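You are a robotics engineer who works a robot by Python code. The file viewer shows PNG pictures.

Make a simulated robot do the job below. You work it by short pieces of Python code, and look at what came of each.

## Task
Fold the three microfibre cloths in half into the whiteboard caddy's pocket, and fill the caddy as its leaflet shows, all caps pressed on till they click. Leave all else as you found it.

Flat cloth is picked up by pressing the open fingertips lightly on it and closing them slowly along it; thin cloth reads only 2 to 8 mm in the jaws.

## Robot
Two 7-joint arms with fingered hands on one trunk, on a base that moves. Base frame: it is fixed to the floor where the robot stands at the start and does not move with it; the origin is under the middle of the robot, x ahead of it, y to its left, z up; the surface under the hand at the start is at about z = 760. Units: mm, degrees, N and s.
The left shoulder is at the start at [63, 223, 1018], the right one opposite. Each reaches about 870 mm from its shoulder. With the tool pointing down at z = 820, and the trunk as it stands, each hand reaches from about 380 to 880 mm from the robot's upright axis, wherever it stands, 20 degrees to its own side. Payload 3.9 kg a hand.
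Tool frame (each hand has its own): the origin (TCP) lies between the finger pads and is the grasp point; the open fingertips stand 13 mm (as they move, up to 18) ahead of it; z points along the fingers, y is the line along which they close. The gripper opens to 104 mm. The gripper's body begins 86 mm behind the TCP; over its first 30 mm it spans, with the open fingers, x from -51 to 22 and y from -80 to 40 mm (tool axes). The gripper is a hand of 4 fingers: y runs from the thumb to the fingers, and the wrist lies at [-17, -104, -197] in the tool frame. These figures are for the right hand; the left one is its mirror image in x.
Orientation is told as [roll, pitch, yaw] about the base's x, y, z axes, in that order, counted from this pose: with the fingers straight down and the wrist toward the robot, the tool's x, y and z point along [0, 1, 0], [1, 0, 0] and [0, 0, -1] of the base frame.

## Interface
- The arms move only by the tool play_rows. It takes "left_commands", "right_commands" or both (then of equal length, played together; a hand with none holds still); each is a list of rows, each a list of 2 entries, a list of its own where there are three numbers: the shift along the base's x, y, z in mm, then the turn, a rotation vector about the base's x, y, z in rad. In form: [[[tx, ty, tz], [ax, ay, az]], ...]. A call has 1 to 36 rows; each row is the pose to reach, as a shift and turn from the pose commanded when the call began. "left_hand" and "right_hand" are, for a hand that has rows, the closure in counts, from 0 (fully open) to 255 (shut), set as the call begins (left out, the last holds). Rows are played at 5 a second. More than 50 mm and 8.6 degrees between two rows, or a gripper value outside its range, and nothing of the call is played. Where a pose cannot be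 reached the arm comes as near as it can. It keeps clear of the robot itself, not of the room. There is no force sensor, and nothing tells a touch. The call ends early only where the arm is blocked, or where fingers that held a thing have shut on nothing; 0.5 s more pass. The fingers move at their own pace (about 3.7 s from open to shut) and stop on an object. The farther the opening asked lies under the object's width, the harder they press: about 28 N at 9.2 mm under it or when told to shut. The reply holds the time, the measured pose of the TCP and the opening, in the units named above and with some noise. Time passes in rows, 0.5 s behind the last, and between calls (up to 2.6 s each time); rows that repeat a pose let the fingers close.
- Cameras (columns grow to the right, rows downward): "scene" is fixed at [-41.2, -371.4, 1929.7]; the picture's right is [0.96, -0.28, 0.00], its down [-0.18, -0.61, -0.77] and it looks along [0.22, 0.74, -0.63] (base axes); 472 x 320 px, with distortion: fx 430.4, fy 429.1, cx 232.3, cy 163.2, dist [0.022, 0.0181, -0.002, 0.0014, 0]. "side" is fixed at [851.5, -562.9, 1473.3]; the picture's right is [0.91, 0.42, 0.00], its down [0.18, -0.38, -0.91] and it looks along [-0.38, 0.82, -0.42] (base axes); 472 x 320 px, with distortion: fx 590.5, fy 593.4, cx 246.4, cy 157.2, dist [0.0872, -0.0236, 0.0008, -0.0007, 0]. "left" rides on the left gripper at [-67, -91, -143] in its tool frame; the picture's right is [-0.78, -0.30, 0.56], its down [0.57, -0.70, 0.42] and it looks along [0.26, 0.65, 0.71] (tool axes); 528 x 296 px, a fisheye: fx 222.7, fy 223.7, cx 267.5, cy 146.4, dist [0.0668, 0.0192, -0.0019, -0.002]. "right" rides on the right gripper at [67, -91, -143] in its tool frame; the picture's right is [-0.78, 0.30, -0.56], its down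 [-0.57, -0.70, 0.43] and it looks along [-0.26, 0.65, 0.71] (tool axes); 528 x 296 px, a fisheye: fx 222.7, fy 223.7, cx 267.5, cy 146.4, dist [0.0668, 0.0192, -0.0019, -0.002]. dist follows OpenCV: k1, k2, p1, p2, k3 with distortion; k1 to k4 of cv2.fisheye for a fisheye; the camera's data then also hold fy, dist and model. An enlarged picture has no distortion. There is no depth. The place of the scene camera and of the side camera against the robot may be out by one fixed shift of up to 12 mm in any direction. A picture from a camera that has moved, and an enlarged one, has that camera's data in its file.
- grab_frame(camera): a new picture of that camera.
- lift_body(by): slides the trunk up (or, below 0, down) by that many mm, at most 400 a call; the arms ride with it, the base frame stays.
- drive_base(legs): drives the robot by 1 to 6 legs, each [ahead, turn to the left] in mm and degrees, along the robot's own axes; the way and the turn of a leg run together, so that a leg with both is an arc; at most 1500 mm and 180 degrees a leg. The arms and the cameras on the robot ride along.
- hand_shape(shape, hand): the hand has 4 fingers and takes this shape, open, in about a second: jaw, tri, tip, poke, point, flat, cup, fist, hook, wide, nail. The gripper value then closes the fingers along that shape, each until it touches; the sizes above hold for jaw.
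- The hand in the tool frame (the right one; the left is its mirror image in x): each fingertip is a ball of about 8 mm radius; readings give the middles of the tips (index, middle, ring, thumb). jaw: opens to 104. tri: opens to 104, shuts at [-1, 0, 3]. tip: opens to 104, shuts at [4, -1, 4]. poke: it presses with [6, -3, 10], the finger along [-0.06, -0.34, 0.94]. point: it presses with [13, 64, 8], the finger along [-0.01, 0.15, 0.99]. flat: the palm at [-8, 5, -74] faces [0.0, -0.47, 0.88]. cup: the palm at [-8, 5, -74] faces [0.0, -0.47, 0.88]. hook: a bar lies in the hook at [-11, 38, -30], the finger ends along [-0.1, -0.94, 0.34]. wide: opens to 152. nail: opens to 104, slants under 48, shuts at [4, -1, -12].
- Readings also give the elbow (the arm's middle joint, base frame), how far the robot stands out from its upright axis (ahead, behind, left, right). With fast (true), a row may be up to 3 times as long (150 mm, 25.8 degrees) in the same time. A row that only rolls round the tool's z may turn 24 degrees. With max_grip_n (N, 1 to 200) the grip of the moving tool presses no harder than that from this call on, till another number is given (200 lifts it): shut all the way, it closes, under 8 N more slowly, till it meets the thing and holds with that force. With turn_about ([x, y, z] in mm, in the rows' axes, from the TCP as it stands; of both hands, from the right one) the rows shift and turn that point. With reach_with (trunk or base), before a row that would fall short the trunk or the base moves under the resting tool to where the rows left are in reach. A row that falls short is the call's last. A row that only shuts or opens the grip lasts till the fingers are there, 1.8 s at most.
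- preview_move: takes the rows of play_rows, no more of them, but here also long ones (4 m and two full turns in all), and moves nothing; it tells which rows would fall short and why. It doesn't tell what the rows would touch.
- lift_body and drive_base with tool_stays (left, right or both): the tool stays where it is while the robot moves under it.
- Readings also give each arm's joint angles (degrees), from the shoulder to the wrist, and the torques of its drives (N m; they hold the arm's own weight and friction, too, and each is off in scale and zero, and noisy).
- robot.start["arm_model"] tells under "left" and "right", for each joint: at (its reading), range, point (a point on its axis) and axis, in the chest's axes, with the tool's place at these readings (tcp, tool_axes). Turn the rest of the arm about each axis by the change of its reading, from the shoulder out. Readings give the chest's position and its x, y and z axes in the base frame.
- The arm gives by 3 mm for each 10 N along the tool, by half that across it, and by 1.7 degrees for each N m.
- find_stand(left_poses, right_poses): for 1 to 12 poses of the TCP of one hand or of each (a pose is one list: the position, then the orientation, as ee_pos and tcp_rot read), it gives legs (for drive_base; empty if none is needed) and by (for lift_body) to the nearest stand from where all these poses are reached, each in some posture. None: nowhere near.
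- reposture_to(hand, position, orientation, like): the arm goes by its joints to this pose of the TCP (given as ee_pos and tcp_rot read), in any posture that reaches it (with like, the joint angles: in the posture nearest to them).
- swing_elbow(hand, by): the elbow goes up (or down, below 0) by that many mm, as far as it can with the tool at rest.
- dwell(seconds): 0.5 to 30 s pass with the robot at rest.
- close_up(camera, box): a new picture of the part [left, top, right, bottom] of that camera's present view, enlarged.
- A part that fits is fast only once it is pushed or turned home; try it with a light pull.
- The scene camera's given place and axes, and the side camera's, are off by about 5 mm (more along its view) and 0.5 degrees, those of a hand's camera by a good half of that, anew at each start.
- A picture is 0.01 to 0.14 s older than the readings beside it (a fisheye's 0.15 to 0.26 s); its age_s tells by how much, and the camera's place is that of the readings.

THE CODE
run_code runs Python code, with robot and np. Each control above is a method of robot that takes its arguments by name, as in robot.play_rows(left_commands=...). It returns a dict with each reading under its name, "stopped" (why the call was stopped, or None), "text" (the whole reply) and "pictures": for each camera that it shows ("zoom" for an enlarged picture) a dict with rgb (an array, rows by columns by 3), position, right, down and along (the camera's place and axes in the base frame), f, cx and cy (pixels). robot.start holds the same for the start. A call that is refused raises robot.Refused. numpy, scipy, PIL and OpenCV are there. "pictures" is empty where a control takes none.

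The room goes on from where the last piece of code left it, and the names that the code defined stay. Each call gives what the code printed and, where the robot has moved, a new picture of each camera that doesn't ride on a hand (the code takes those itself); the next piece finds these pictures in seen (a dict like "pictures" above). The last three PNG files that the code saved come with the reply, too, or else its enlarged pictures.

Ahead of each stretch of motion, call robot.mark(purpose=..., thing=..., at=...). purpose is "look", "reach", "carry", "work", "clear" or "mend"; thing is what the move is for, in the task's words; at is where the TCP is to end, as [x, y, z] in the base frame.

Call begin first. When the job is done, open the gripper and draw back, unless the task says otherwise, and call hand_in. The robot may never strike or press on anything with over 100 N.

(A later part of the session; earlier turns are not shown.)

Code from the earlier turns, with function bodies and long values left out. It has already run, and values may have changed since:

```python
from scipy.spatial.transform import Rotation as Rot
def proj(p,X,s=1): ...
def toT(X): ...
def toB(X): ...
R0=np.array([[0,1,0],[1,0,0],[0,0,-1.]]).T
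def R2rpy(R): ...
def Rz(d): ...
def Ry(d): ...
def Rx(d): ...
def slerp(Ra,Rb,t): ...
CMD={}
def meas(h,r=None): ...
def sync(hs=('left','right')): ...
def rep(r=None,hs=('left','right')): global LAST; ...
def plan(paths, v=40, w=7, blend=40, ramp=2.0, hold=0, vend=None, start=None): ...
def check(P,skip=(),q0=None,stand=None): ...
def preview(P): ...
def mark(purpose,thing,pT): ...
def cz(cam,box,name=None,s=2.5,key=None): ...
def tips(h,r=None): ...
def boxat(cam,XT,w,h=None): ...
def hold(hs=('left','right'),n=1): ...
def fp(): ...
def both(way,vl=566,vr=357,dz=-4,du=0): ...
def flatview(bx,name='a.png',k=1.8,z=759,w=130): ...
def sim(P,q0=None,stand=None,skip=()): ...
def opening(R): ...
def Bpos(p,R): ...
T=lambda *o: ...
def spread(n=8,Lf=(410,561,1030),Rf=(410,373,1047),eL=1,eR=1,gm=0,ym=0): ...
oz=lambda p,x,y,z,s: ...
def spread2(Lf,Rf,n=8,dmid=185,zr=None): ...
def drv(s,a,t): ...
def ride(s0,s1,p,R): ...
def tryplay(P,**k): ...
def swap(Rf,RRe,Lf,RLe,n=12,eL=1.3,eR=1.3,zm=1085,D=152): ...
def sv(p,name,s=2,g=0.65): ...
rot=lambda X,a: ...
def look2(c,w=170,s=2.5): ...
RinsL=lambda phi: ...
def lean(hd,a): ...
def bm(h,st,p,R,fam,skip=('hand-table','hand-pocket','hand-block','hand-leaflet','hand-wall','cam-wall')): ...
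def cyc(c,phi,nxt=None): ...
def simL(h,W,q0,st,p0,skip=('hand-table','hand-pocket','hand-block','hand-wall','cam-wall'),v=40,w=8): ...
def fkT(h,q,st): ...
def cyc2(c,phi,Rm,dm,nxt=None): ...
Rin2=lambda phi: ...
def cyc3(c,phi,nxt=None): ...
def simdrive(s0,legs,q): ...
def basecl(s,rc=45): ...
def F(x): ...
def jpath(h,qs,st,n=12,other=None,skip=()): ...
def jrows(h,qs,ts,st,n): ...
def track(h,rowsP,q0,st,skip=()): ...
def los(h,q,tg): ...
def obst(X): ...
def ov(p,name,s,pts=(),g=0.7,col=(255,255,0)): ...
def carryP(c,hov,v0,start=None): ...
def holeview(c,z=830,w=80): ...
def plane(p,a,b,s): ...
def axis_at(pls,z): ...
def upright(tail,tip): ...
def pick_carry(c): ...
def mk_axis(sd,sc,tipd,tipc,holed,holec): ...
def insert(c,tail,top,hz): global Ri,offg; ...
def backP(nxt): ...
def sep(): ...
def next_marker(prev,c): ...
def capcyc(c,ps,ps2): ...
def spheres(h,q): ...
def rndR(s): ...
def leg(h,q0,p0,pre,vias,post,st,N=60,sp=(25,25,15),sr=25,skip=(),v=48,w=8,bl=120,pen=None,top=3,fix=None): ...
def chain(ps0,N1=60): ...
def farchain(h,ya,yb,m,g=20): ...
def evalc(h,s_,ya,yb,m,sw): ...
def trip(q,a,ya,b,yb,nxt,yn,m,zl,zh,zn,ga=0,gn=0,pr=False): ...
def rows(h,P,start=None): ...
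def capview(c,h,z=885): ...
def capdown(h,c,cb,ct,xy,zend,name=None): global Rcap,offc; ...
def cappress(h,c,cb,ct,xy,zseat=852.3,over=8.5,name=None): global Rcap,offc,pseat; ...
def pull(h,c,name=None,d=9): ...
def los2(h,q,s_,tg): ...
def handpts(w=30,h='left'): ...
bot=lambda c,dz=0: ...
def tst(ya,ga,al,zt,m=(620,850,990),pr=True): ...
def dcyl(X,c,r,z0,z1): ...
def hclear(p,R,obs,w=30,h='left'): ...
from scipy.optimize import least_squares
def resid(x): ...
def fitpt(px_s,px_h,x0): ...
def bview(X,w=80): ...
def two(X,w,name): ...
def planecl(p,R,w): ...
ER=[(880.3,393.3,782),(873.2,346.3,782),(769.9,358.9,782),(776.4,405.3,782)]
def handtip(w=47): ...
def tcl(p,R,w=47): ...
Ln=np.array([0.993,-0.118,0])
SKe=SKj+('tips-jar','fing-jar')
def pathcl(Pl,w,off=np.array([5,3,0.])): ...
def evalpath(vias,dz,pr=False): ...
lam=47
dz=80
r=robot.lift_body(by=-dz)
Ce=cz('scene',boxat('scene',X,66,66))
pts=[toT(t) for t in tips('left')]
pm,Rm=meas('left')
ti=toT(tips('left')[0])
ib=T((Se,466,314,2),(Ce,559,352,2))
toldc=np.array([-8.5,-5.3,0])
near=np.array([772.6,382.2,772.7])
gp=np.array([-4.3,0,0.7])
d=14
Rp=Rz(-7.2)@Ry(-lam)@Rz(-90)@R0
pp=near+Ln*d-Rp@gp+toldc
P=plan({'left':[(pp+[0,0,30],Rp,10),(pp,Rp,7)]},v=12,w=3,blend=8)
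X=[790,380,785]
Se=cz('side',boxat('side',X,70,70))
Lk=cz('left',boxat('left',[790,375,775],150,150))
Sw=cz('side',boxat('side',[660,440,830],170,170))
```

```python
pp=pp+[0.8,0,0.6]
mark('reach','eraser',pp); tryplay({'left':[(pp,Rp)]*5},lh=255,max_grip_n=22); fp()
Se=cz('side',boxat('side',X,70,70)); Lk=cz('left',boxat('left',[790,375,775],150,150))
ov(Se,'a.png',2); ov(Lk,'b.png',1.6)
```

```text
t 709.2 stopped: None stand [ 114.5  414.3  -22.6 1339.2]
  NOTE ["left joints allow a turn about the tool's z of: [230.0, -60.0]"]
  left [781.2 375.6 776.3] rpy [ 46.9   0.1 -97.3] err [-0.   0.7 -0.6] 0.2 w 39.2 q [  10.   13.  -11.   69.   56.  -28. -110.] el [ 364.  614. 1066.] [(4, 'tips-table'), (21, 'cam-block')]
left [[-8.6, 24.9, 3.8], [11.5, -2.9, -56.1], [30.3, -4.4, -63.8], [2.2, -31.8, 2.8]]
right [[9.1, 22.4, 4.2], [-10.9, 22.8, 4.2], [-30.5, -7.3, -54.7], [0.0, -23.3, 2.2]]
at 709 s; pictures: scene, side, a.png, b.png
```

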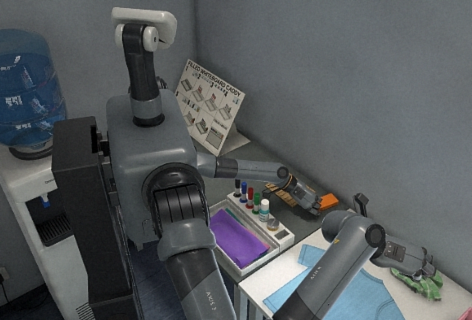

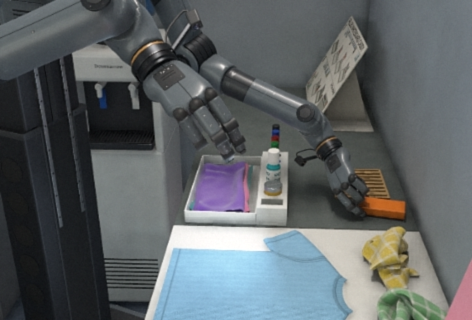

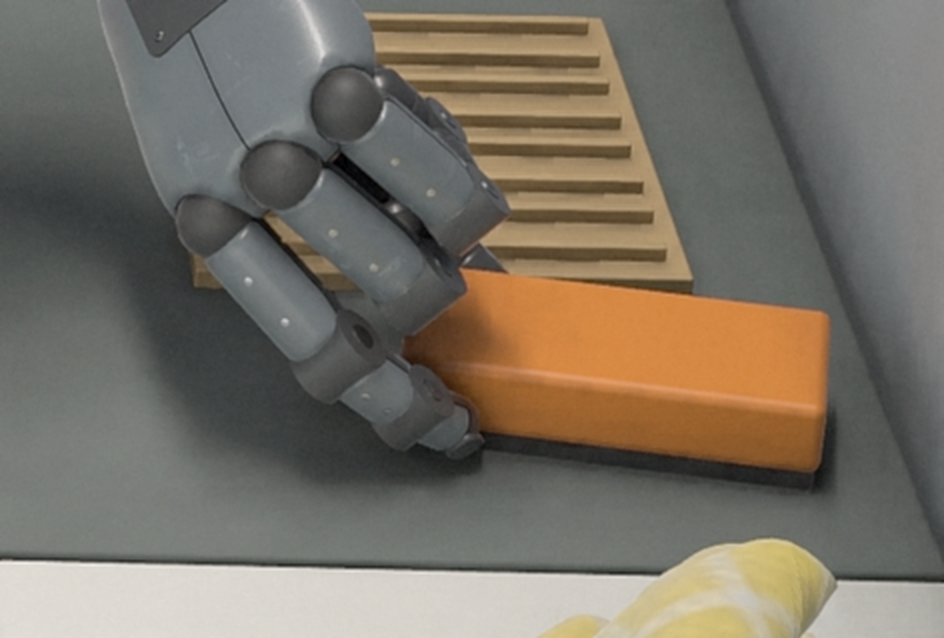

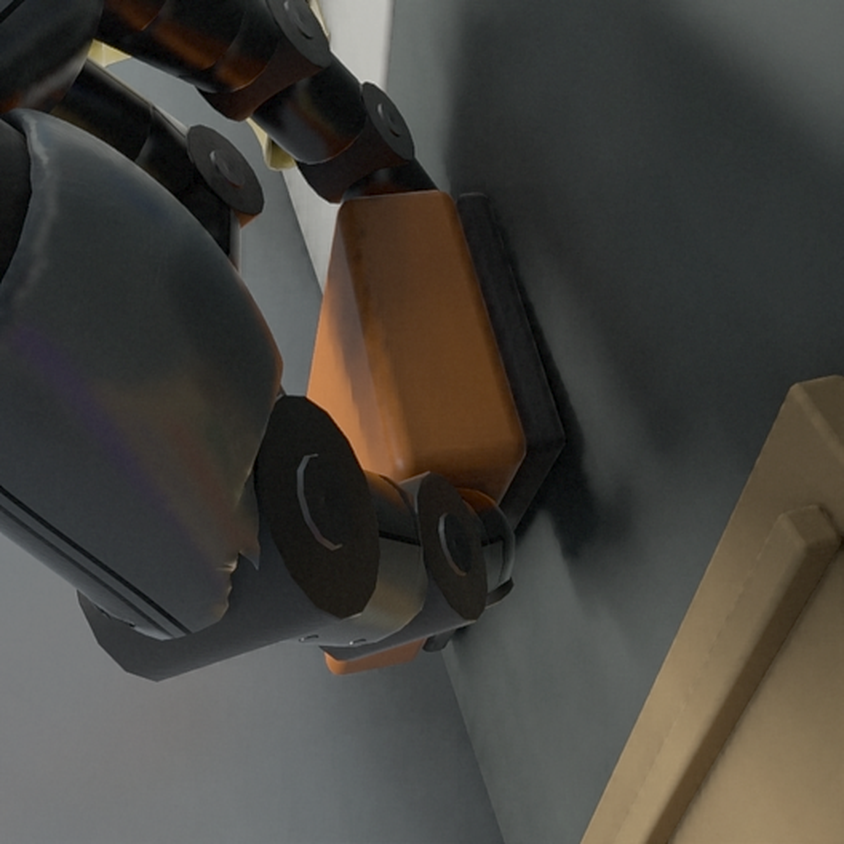

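```python
P=plan({'left':[(pp+[-2,0,45],Rp,9)]},v=12,w=3)
mark('carry','eraser',np.array([566,346,904.])); tryplay(P); fp()
X=[810,380,805]
Se=cz('side',boxat('side',X,90,90)); Ce=cz('scene',boxat('scene',X,60,60)); Lk=cz('left',boxat('left',[795,375,815],150,150))
ov(Se,'a.png',2); ov(Ce,'b.png',2); ov(Lk,'c.png',1.6)
```

```text
t 710.9 stopped: None stand [ 114.5  414.3  -22.6 1339. ]
  NOTE ["left joints allow a turn about the tool's z of: [240.0, -130.0]"]
  left [779.3 374.7 821.4] rpy [ 47.2  -0.1 -97.2] err [ 0.1 -0.2 -0.5] 0.2 w 39.2 q [   6.   12.   -9.   80.   47.  -34. -102.] el [ 345.  620. 1061.] [(34, 'cam-green'), (37, 'cam-red')]
left [[-8.6, 24.9, 3.8], [11.0, -2.5, -57.0], [30.3, -4.4, -63.8], [1.0, -31.9, 2.9]]
right [[9.1, 22.4, 4.2], [-10.9, 22.8, 4.2], [-30.5, -7.3, -54.7], [0.0, -23.3, 2.2]]
at 711 s; pictures: scene, side, a.png, b.png, c.png
```

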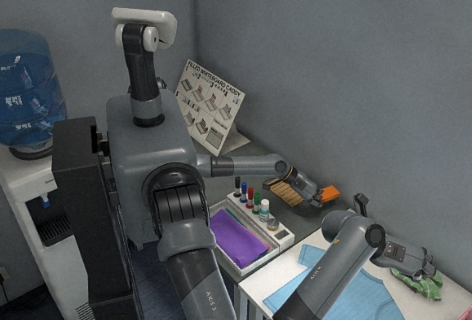

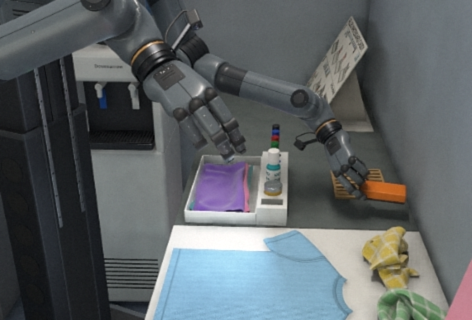

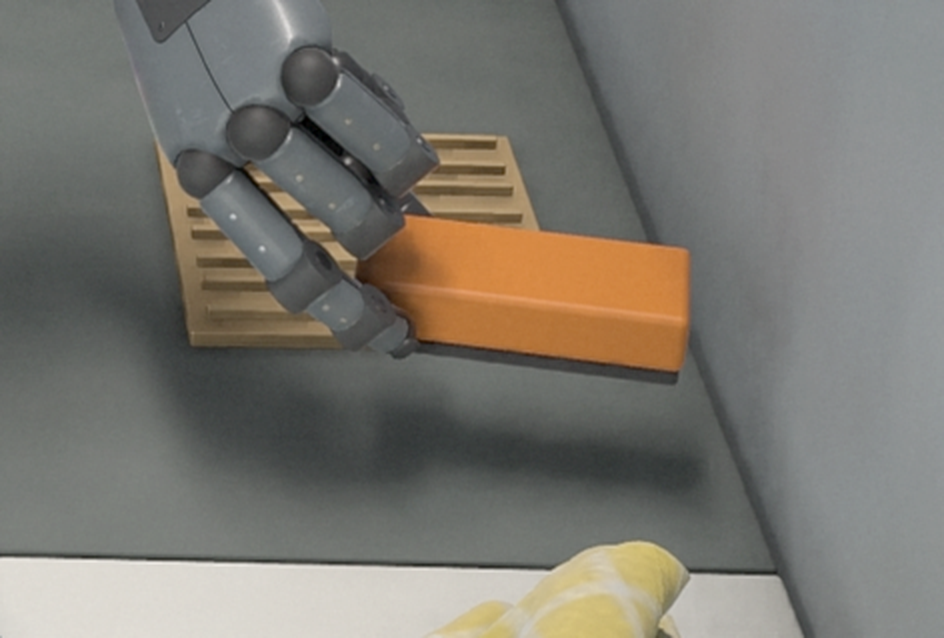

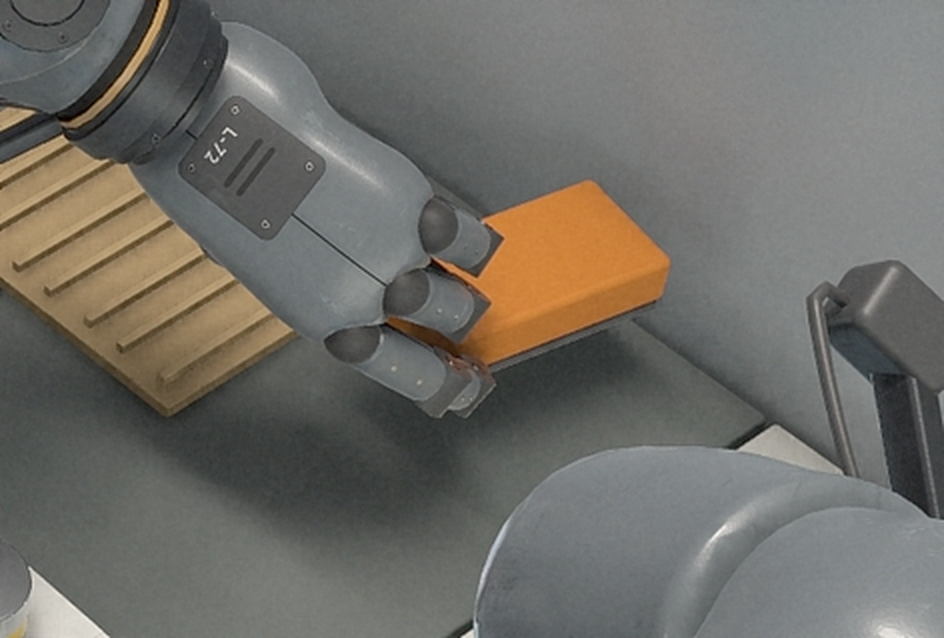

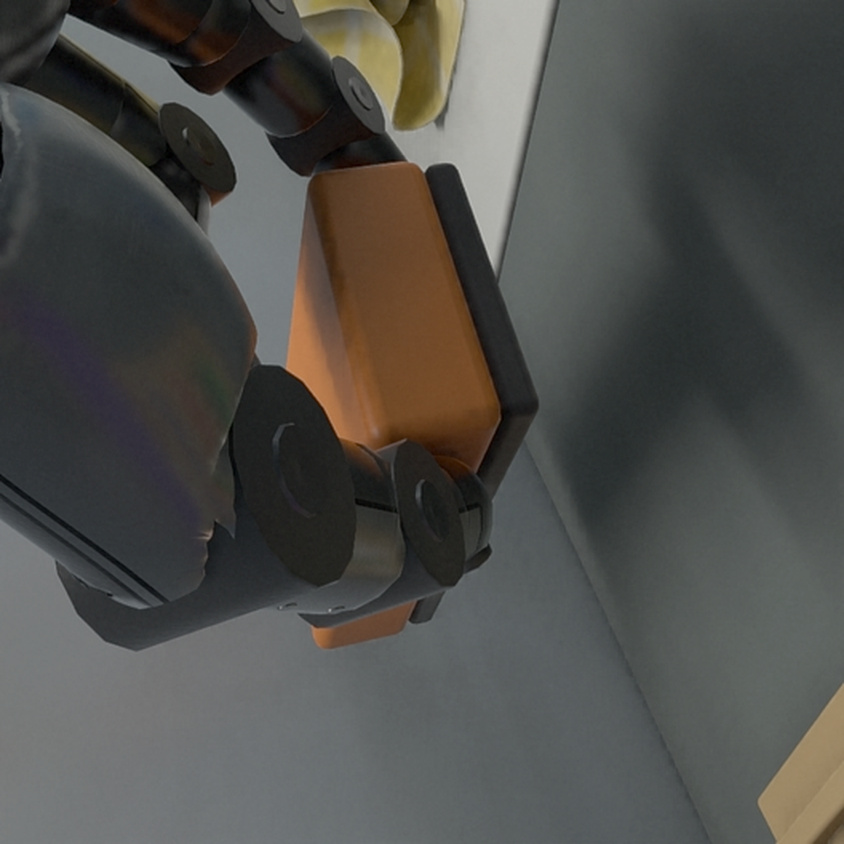

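```python
def fitbox(obs,x0,R0_,lines=()):
    # obs: (picture, scale, model point, pixel, is_hand)
    def f(x):
        R=Rot.from_rotvec(x[3:6]).as_matrix()@R0_; r=[]
        for pic,s_,m,px,hd in obs:
            X=x[:3]+R@np.array(m,float)
            if hd: r+=list((proj(pic,toB(X+toldc),s_)[0]+x[6:8]-px)*.5)
            else: r+=list(proj(pic,toB(X),s_)[0]-px)
        for pic,s_,m1,m2,px in lines:
            a=proj(pic,toB(x[:3]+R@np.array(m1,float)),s_)[0]; b=proj(pic,toB(x[:3]+R@np.array(m2,float)),s_)[0]; n=np.array([b[1]-a[1],a[0]-b[0]]); n/=np.linalg.norm(n); r.append(n@(np.array(px)-a))
        return np.r_[r,(x[6:8]-[-10,0])/10]
    s=least_squares(f,np.r_[x0,0,0,0,0,0]); return s.x[:3],Rot.from_rotvec(s.x[3:6]).as_matrix()@R0_,s.fun.round(1),s.x[6:]
# eraser frame: x along its length (near->far), y width (+v at pick), z felt->top; origin at the centre
Lh,Wh,zt_,zo_=52,22.7,12.3,-5.5
obs=[(Se,2,(Lh,-Wh,zt_),(687,318),0),(Se,2,(Lh,Wh,zt_),(687,248),0),(Se,2,(Lh,-Wh,zo_),(683,372),0),(Ce,2,(Lh,-Wh,zt_),(669,261),0),(Ce,2,(Lh,Wh,zt_),(593,180),0),(Ce,2,(Lh,-Wh,zo_),(663,298),0),
 (Lk,1.6,(-Lh,-Wh,zt_),(311,176),1),(Lk,1.6,(-Lh,Wh,zt_),(376,438),1),(Lk,1.6,(-Lh,-Wh,zo_),(418,164),1),(Lk,1.6,(-Lh,Wh,zo_),(502,416),1),(Lk,1.6,(Lh,Wh,zt_),(319,650),1)]
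lines=[(Se,2,(-Lh,-Wh,zo_),(Lh,-Wh,zo_),(420,340)),(Se,2,(-Lh,Wh,zt_),(Lh,Wh,zt_),(410,215)),(Ce,2,(-Lh,-Wh,zo_),(Lh,-Wh,zo_),(492,364))]
ec,eR,res,bias=fitbox(obs,[823,377,815],Rz(-8),lines); print(ec.round(1),Rot.from_matrix(eR).as_euler('xyz',degrees=True).round(1),res,bias)
pm,Rm=meas('left'); eRt=Rm.T@eR; ect=Rm.T@(ec+toldc-pm)
Et=Rz(-1)@np.array([[0,0,-1.],[1,0,0],[0,1,0]]).T  # columns: length->down, width, top normal->+v
Et[:,1]=np.cross(Et[:,2],Et[:,0]); print(Et.round(2)); Rq=Et@eRt.T; print(R2rpy(Rq),ect)
```

```text
[822.7 376.  815.3] [  3.3   1.1 -10.6] [ 0.3  4.7  1.   1.5 -3.  -2.   3.4  0.1  0.6 -0.5 -1.1 -1.9  0.5 -1.1  1.5 -0.7 -0.2 -1.2  0.1 -0.5 -1.8  3.5 -2.7  1.  -1.9 -0.8  0.2] [-18.2   2.4]
[[ 0. -1.  0.]
 [ 0.  0.  1.]
 [-1.  0.  0.]]
[-41.6   3.4   2.5] [19.4 -0.4 29.9]
at 711 s; pictures: none, as the robot has not moved
```

```python
SLc=np.array([571.1,342.1]); toq=np.array([-7.,-4.,0])
hq=np.array([*SLc,813+52.])-Rq@ect+toq; print(hq)
box=np.array([[a,b,c] for a in(-52,52) for b in(-23,23) for c in(-12.3,12.3)]+[[a,0,c] for a in(-52,52) for c in(-12.3,12.3)]); boxT=box@eRt.T+ect
P=plan({'left':[(np.array([765,368,872.]),Rp,22),(np.array([700,338,940.]),slerp(Rp,Rq,.5)),(hq+[8,-4,30],Rq),(hq,Rq,10)]},v=36,w=8,blend=[20,70,15])
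check(P,skip=SKe); print(pathcl(P['left'],40,off=-toq))
for p,R in P['left'][::2]+P['left'][-1:]:
    X=p-toq+boxT@R.T; ob=obst(X); print(p.round(0),{k:round(float(ob[k].min())) for k in('table','wall','block','jar','bottle')})
print(preview(P))
for z in(0,10,20,25): print(z,tcl(hq-toq-[0,0,50-z],Rq,58))
```

```text
[566.4 343.6 900.1]
  sim left rows 23 err 0.1 margin 0 q [-32. -22. -13. 119.   6. -47.  21.] el [ 122.  524. 1094.] [(-53, 'elbow-chest', 20), (28, 'cam-green', 1), (34, 'cam-red', 1), (40, 'cam-bottle', 1)]
{'bottle': (19, 22, 38), 'mk': (32, 1, 90), 'jar': (70, 22, 39), 'block': (66, 0, 90), 'table': (61, 0, 0), 'wall': (110, 0, 45)}
[776. 373. 834.] {'table': 56, 'wall': 32, 'block': 153, 'jar': 169, 'bottle': 182}
[764. 368. 870.] {'table': 92, 'wall': 43, 'block': 149, 'jar': 162, 'bottle': 171}
[749. 361. 889.] {'table': 97, 'wall': 62, 'block': 144, 'jar': 150, 'bottle': 153}
[733. 353. 906.] {'table': 98, 'wall': 78, 'block': 136, 'jar': 137, 'bottle': 136}
[717. 346. 923.] {'table': 100, 'wall': 97, 'block': 135, 'jar': 132, 'bottle': 126}
[697. 340. 935.] {'table': 100, 'wall': 124, 'block': 138, 'jar': 132, 'bottle': 121}
[670. 338. 938.] {'table': 94, 'wall': 162, 'block': 102, 'jar': 110, 'bottle': 110}
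[639. 339. 935.] {'table': 87, 'wall': 207, 'block': 58, 'jar': 65, 'bottle': 86}
[608. 339. 933.] {'table': 84, 'wall': 253, 'block': 39, 'jar': 29, 'bottle': 61}
[579. 340. 930.] {'table': 85, 'wall': 296, 'block': 40, 'jar': 24, 'bottle': 67}
[571. 341. 917.] {'table': 73, 'wall': 306, 'block': 28, 'jar': 16, 'bottle': 67}
[566. 344. 900.] {'table': 56, 'wall': 311, 'block': 11, 'jar': 12, 'bottle': 65}
[566. 344. 900.] {'table': 56, 'wall': 311, 'block': 11, 'jar': 12, 'bottle': 65}
  preview: every row is in reach
True
0 {'bottle': (-8, 81), 'mk': (14, 83), 'jar': (20, 39), 'block': (41, 45), 'table': (86, 45), 'wall': (274, 9)}
10 {'bottle': (1, 81), 'mk': (20, 83), 'jar': (30, 39), 'block': (51, 45), 'table': (96, 45), 'wall': (274, 9)}
20 {'bottle': (5, 42), 'mk': (26, 82), 'jar': (40, 39), 'block': (61, 45), 'table': (106, 45), 'wall': (274, 9)}
25 {'bottle': (7, 42), 'mk': (30, 82), 'jar': (45, 39), 'block': (66, 45), 'table': (111, 45), 'wall': (274, 9)}
at 711 s; pictures: scene, side
```

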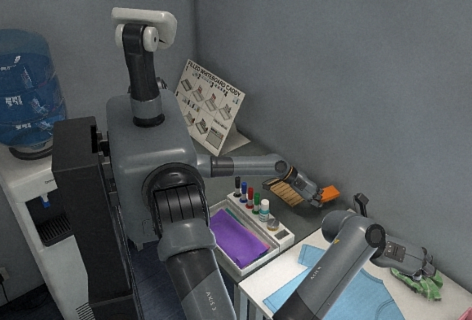

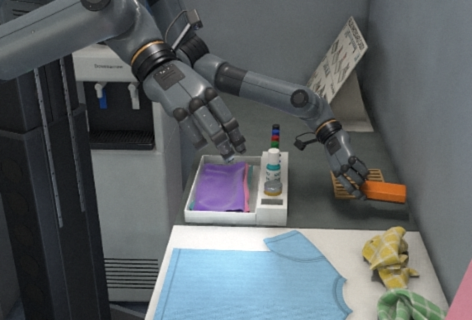

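```python
mark('carry','eraser',hq); tryplay(P); fp()
Sd1,Sc1=two([571,342,858],100,'a.png'); Sd2,Sc2=two([571,342,815],44,'b.png'); Lk=cz('left',boxat('left',[565,340,850],170,170)); ov(Lk,'c.png',1.6)
```

```text
t 716.1 stopped: None stand [ 114.4  414.1  -22.6 1339.4]
  NOTE ["left joints allow a turn about the tool's z of: [330.0, -20.0]"]
  left [566.5 343.4 899.5] rpy [-41.3   3.4   2.5] err [ 0.1 -0.2 -0.6] 0.3 w 39.2 q [-27.   9. -25. 118.  -3. -39.  60.] el [ 169.  662. 1072.] [(29, 'fing-bottle'), (45, 'fore-chest')]
left [[-8.6, 24.9, 3.8], [11.9, -2.8, -58.1], [30.3, -4.4, -63.8], [1.0, -31.9, 2.9]]
right [[9.1, 22.4, 4.2], [-10.9, 22.8, 4.2], [-30.5, -7.3, -54.7], [0.0, -23.3, 2.2]]
at 716 s; pictures: scene, side, a.png, b.png, c.png
```

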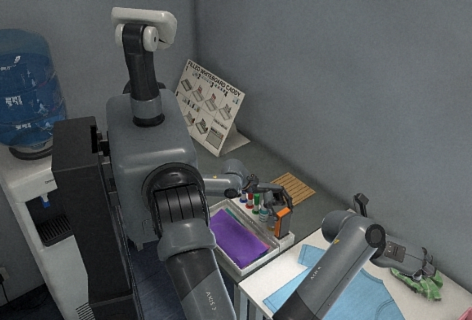

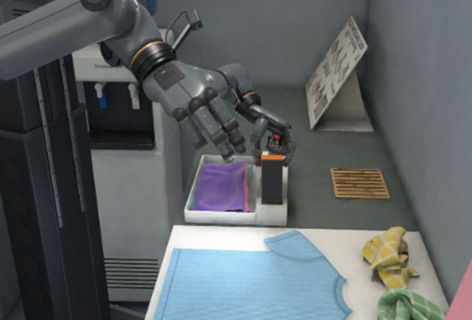

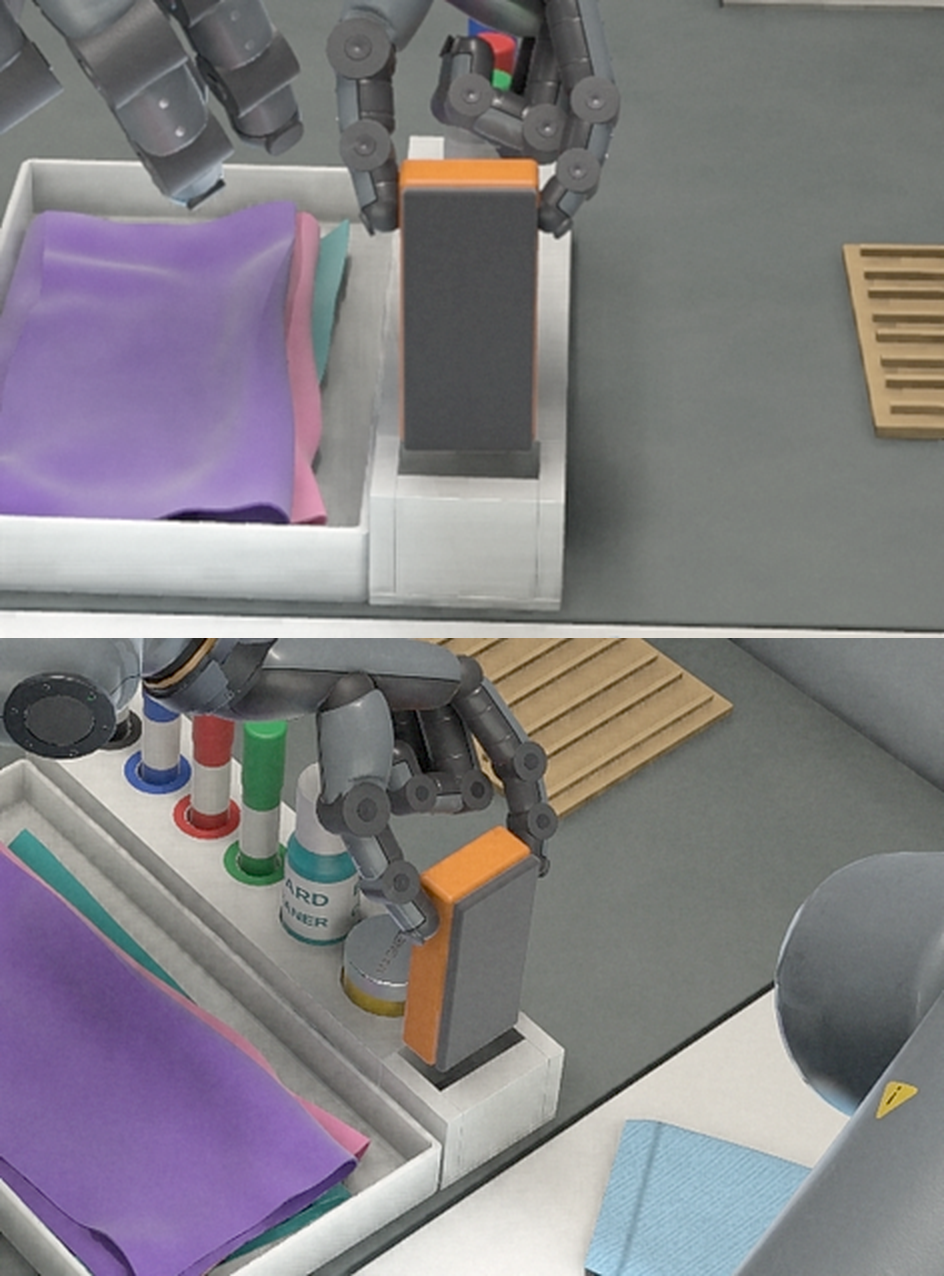

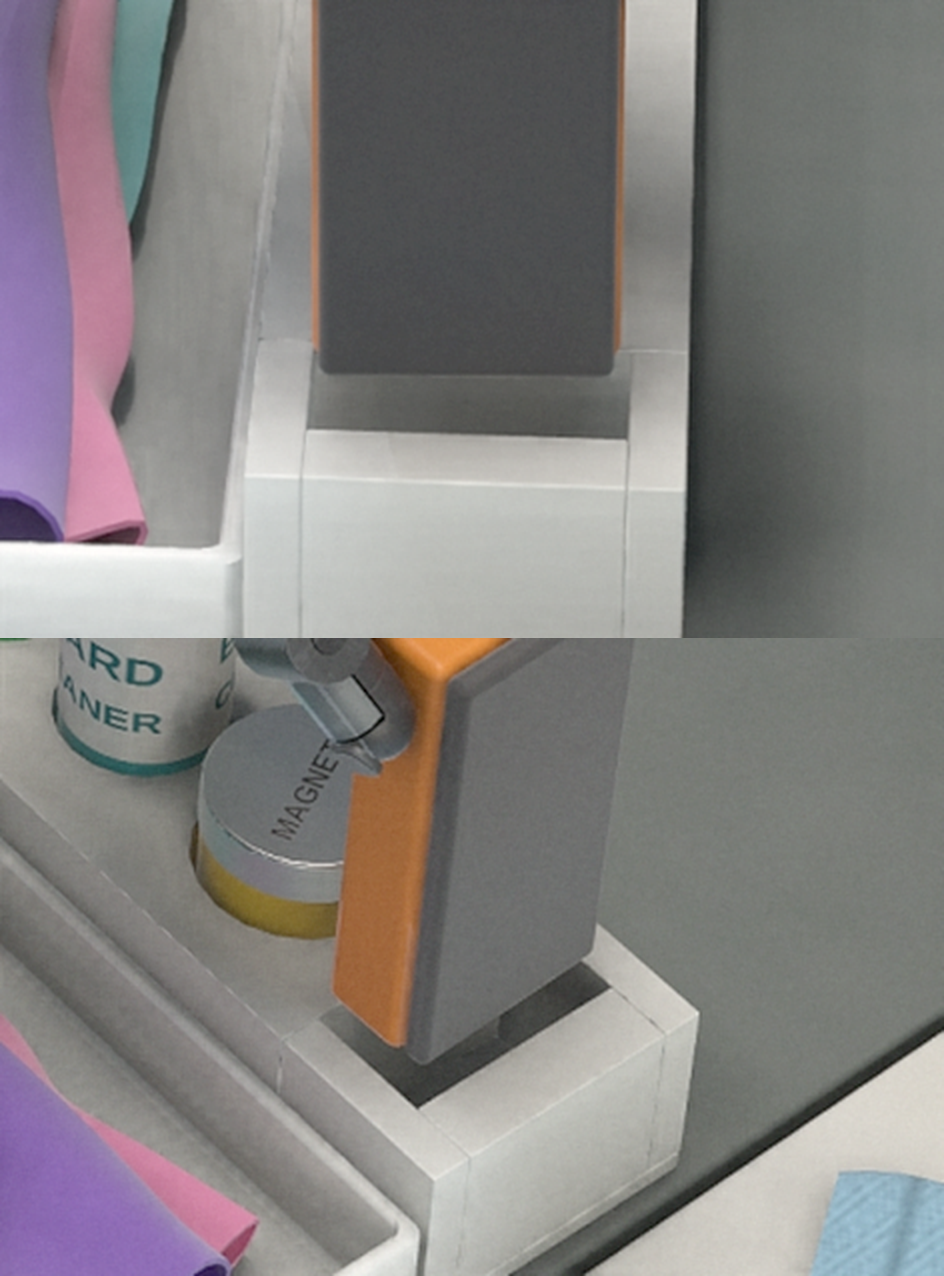

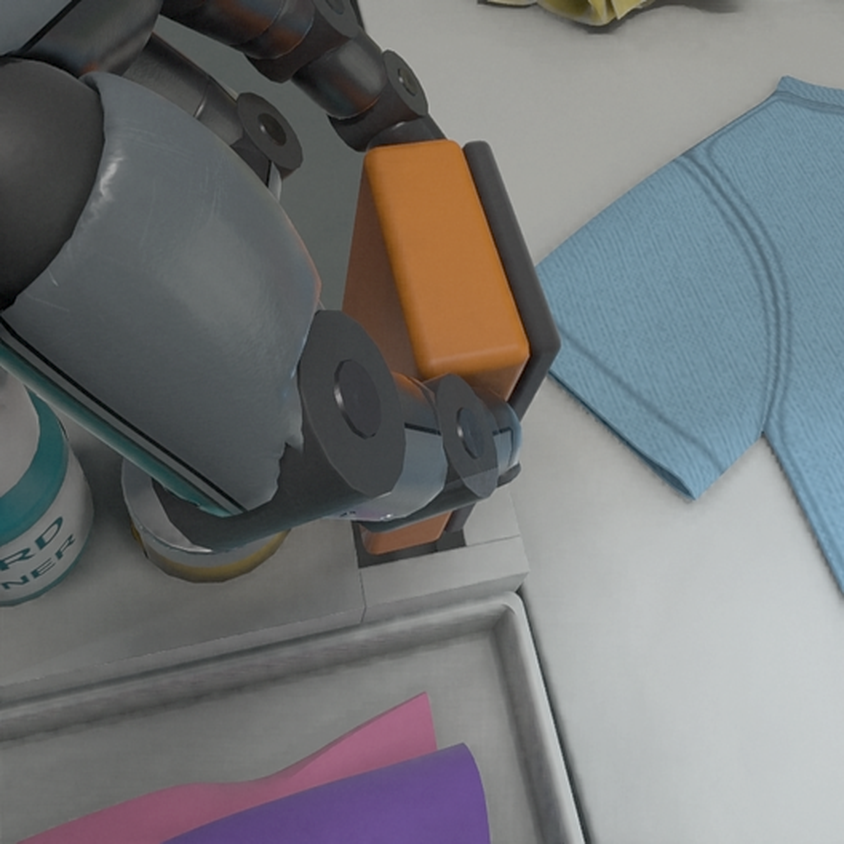

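```python
Sd3,Sc3=two([571,342,908],44,'a.png')
```

```text
at 716 s; pictures: a.png
```

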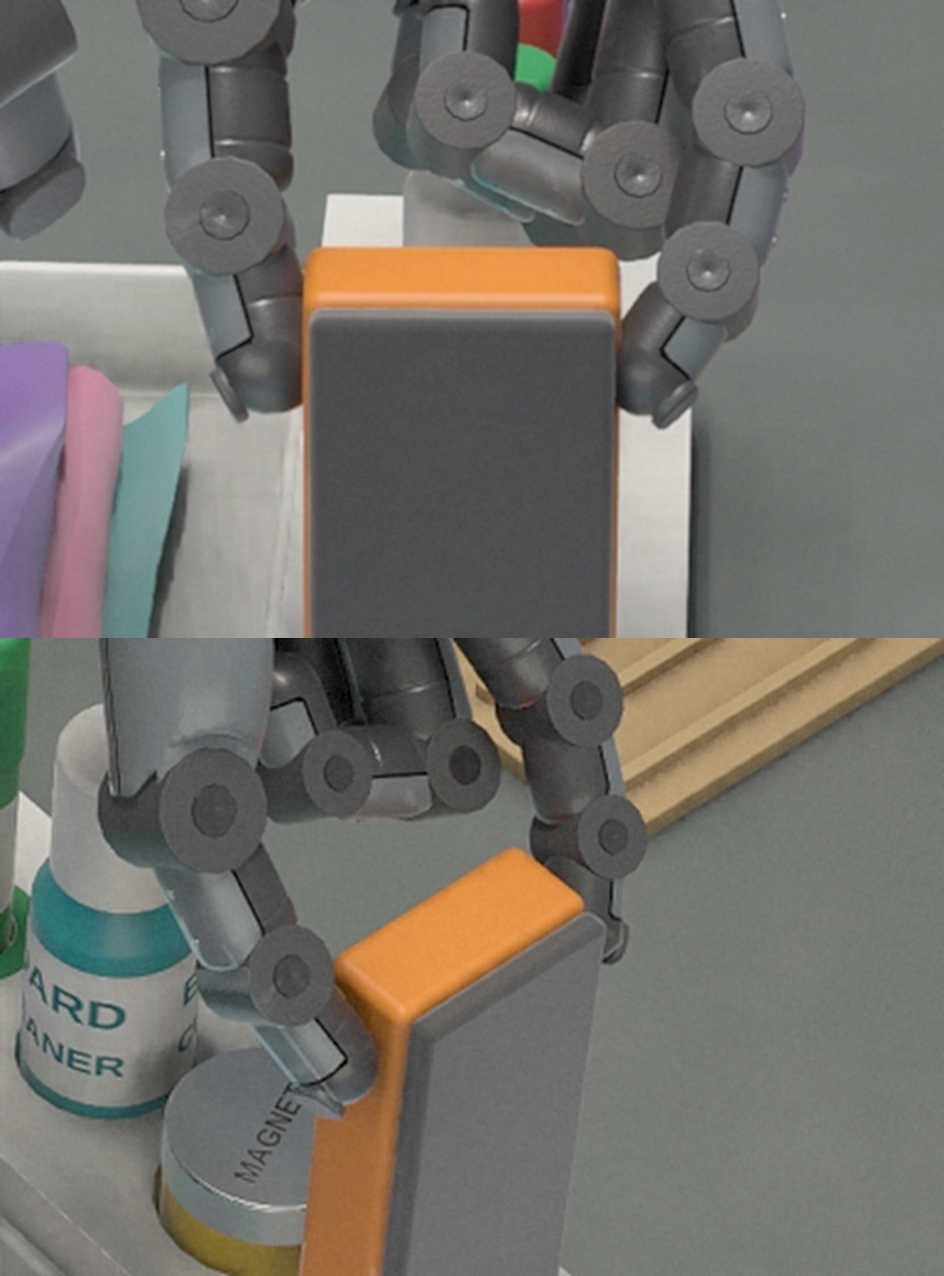

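```python
BL=T((Sd2,321,374,2),(Sc2,424,427,2)); BR=T((Sd2,613,376,2),(Sc2,593,316,2)); TL=T((Sd3,310,322,2),(Sc3,430,403,2)); TR=T((Sd3,615,324,2),(Sc3,604,283,2))
kL=T((Sd3,305,247,2),(Sc3,333,323,2)); kR=T((Sd3,619,248,2),(Sc3,517,207,2))
sFL=T((Sd2,307,429,2),(Sc2,418,471,2)); sFR=T((Sd2,626,438,2),(Sc2,612,350,2))
for n_,v_ in zip('BL BR TL TR kL kR sFL sFR'.split(),(BL,BR,TL,TR,kL,kR,sFL,sFR)): print(n_,v_)
print('slot back-left',oz(Sc2,318,381,802.2,2),'eraser back-left bottom',oz(Sc2,331,359,BL[0][2]-1,2))
ex=(BL[0]+BR[0]-TL[0]-TR[0]); ex/=np.linalg.norm(ex); ey=-(BR[0]-BL[0]+TR[0]-TL[0]+kR[0]-kL[0]); ey-=ex*(ex@ey); ey/=np.linalg.norm(ey); eR=np.c_[ex,ey,np.cross(ex,ey)]
print(eR.round(3)); Cr=Et@eR.T; print(np.degrees(Rot.from_matrix(Cr).as_rotvec()))
```

```text
BL (array([547.7, 330.3, 811.5]), [0.1, 0.1])
BR (array([592.6, 331. , 811.3]), [0.5, 0.5])
TL (array([546.5, 327.8, 913.6]), [0.2, 0.2])
TR (array([592.4, 330.2, 913.2]), [0.1, 0.1])
kL (array([545.3, 352.3, 914.9]), [0.1, 0.1])
kR (array([592.9, 353.5, 914.6]), [0.5, 0.5])
sFL (array([545.5, 328.6, 802.4]), [0.1, 0.1])
sFR (array([595.1, 327.4, 802.7]), [0.1, 0.1])
slot back-left [545.8 356.7 802.2] eraser back-left bottom [546.1 354.2 810.5]
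[[ 0. -1. -0.]
 [ 0. -0.  1.]
 [-1. -0.  0.]]
[-0.9  0.4 -2.8]
at 716 s; pictures: none, as the robot has not moved
```

```python
sync(('left',)); h='left'
eb=np.array([570.0,342.7,810.7]); Ri=Cr@CMD[h][1]; offg=Cr@(eb-CMD[h][0]); xy=(570.7,342.2)
P=plan({h:[(np.array([*xy,806.5])-offg,Ri,3),(np.array([*xy,794.])-offg,Ri,4)]},v=5,w=1.6,blend=1.2,vend=3); check(P,skip=SKe)
pe=np.array([*xy,781.])-offg; print(pe,tcl(pe+[5,3,0],Ri,58))
mark('carry','eraser, into its slot',pe); tryplay(P); fp()
Sd2,Sc2=two([571,342,815],44,'a.png'); Sd1,Sc1=two([573,400,880],80,'b.png')
```

```text
sim left rows 7 err 0.1 margin 27 q [-25.  13. -25. 115.   3. -36.  58.] el [ 183.  676. 1071.] [(20, 'hand-bottle', 6), (39, 'hand-green', 6), (47, 'fore-chest', 0), (68, 'hand-red', 6)]
[567.9 344.5 869.8] {'bottle': (8, 42), 'mk': (25, 83), 'jar': (39, 39), 'block': (61, 39), 'table': (106, 39), 'wall': (273, 9)}
t 718.0 stopped: None stand [ 114.4  414.3  -22.6 1339.1]
  NOTE ["left joints allow a turn about the tool's z of: [330.0, -30.0]"]
  left [567.9 344.4 883.3] rpy [-42.3   3.7  -0.4] err [-0.  -0.   0.5] 0.2 w 39.4 q [-25.  14. -26. 115.   2. -36.  60.] el [ 187.  681. 1072.] [(20, 'hand-bottle'), (40, 'hand-green')]
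left [[-8.6, 24.9, 3.8], [11.9, -2.8, -58.1], [30.3, -4.4, -63.8], [-1.1, -31.6, 3.3]]
right [[9.1, 22.4, 4.2], [-10.9, 22.8, 4.2], [-30.5, -7.3, -54.7], [0.0, -23.3, 2.2]]
at 718 s; pictures: scene, side, a.png, b.png
```

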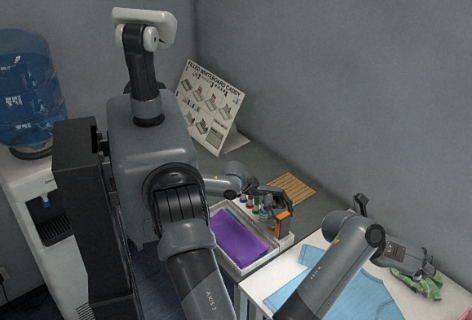

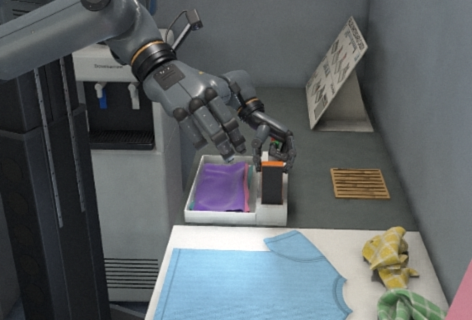

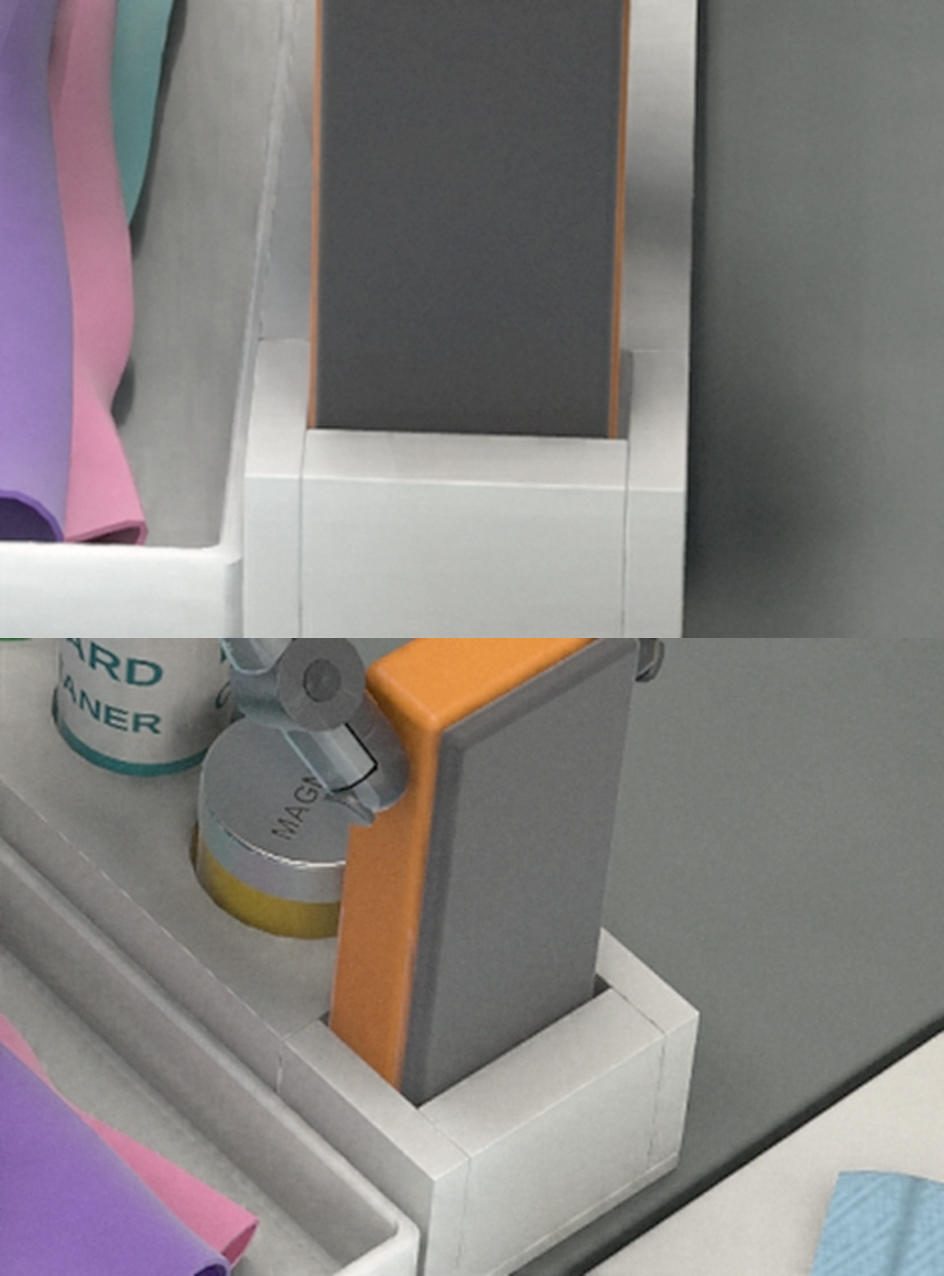

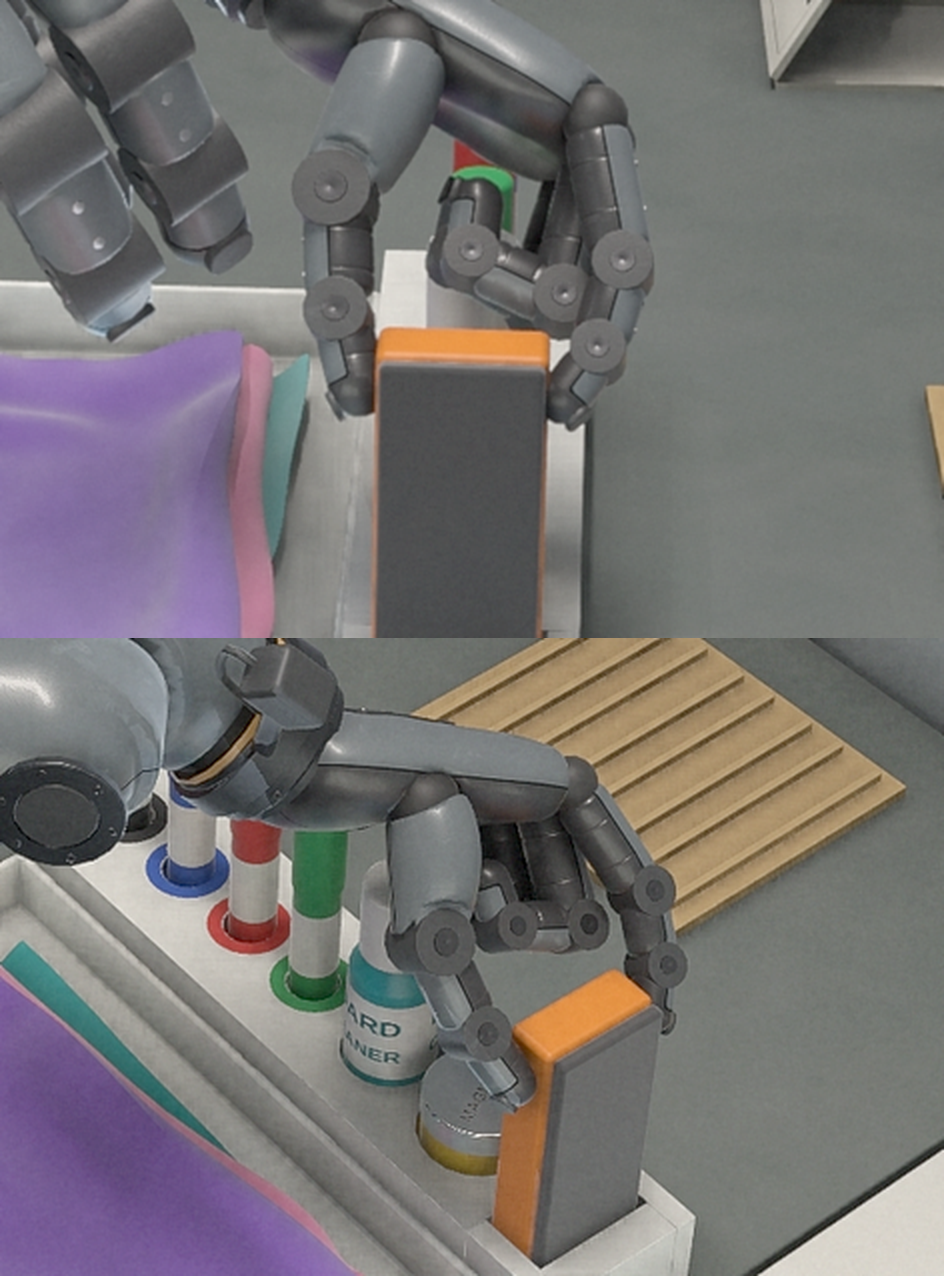

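```python
pe=pe+[0.6,-0.3,-1.5]
P=plan({h:[(pe,Ri,5)]},v=6,w=2)
mark('carry','eraser, into its slot',pe); tryplay(P)
e=meas(h)[0]-CMD[h][0]
if e[2]<2.5:
    mark('clear','eraser',pe+[0,10,70]); tryplay(hold(('left',),4),lh=96); fp()
Sd1,Sc1=two([573,380,850],100,'b.png')
```

```text
t 719.0 stopped: None stand [ 114.4  414.3  -22.6 1339.1]
  NOTE ["left joints allow a turn about the tool's z of: [330.0, -30.0]"]
  left [568.3 344.2 868.3] rpy [-42.3   3.7  -0.5] err [-0.2 -0.   0. ] 0.2 w 39.2 q [-24.  13. -26. 112.   3. -34.  59.] el [ 188.  678. 1071.] [(5, 'hand-bottle'), (29, 'hand-green')]
t 721.0 stopped: None stand [ 114.4  414.2  -22.6 1339.1]
  NOTE ["left joints allow a turn about the tool's z of: [330.0, -30.0]"]
  left [568.3 344.3 868.7] rpy [-42.3   3.7  -0.5] err [-0.2  0.1  0.4] 0.2 w 66.4 q [-24.  13. -26. 112.   3. -34.  59.] el [ 188.  678. 1071.] [(5, 'hand-bottle'), (30, 'hand-green')]
left [[-10.5, 38.9, 4.2], [11.2, -4.0, -45.9], [30.7, -6.7, -53.2], [-0.4, -40.8, 2.9]]
right [[9.1, 22.4, 4.2], [-10.9, 22.8, 4.2], [-30.5, -7.3, -54.7], [0.0, -23.3, 2.2]]
at 721 s; pictures: scene, side, b.png
```

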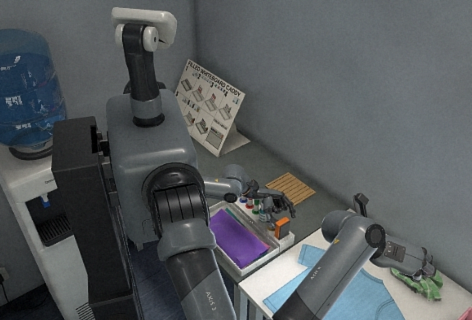

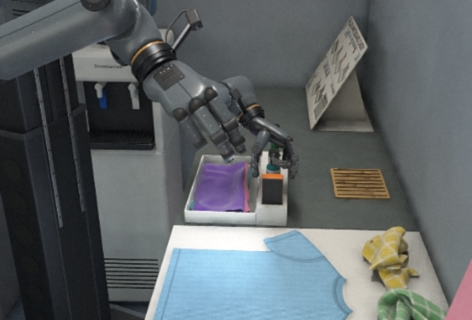

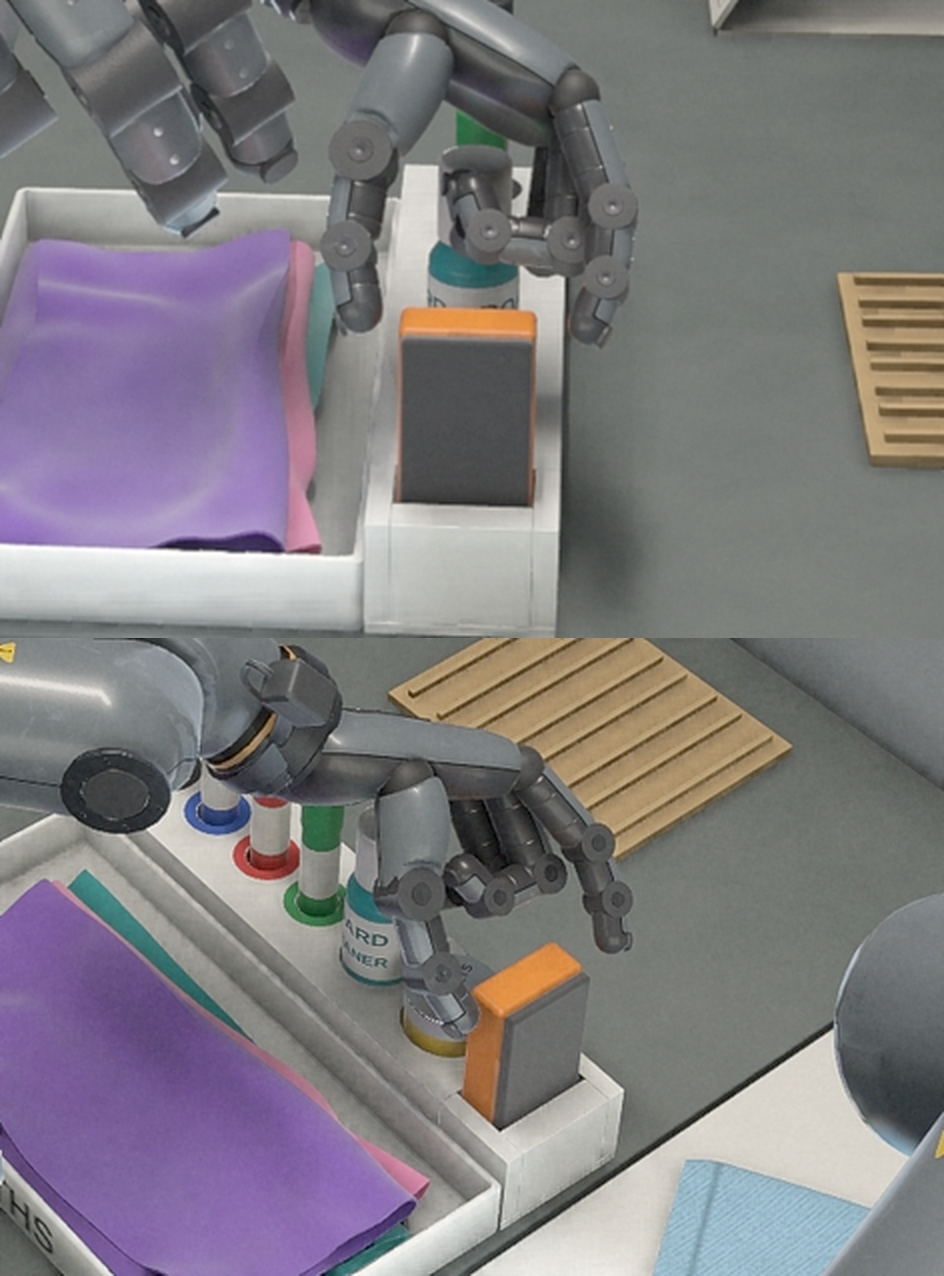

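```python
p0,R0c=CMD['left']; pend=np.array([600,760,1000.]); Rend=Rz(5)@Rx(-12)@R0
P=plan({'left':[(p0+[0,-4,75],R0c,18),(np.array([600,520,990.]),slerp(R0c,Rend,.4)),(pend,Rend)]},v=42,w=8,blend=[20,80])
check(P,skip=SKe); print(pathcl(P['left'][1:],100),[tcl(p+[5,3,0],R,80)['bottle'] for p,R in P['left'][:6]]); print(preview(P))
```

```text
sim left rows 16 err 0.0 margin 5 q [-57.  46.  28. 131.  47. -44.  35.] el [ 146.  849. 1243.] [(18, 'hand-bottle', 0), (39, 'hand-green', 0), (43, 'fore-chest', 3), (68, 'hand-red', 0)]
{'bottle': (20, 0, 37), 'mk': (50, 0, 82), 'jar': (68, 0, 39), 'block': (89, 0, 39), 'table': (133, 0, 0), 'wall': (228, 9, 4)} [(13, 42), (20, 37), (33, 37), (47, 38), (56, 38), (65, 38)]
  preview: every row is in reach
True
at 721 s; pictures: scene, side
```

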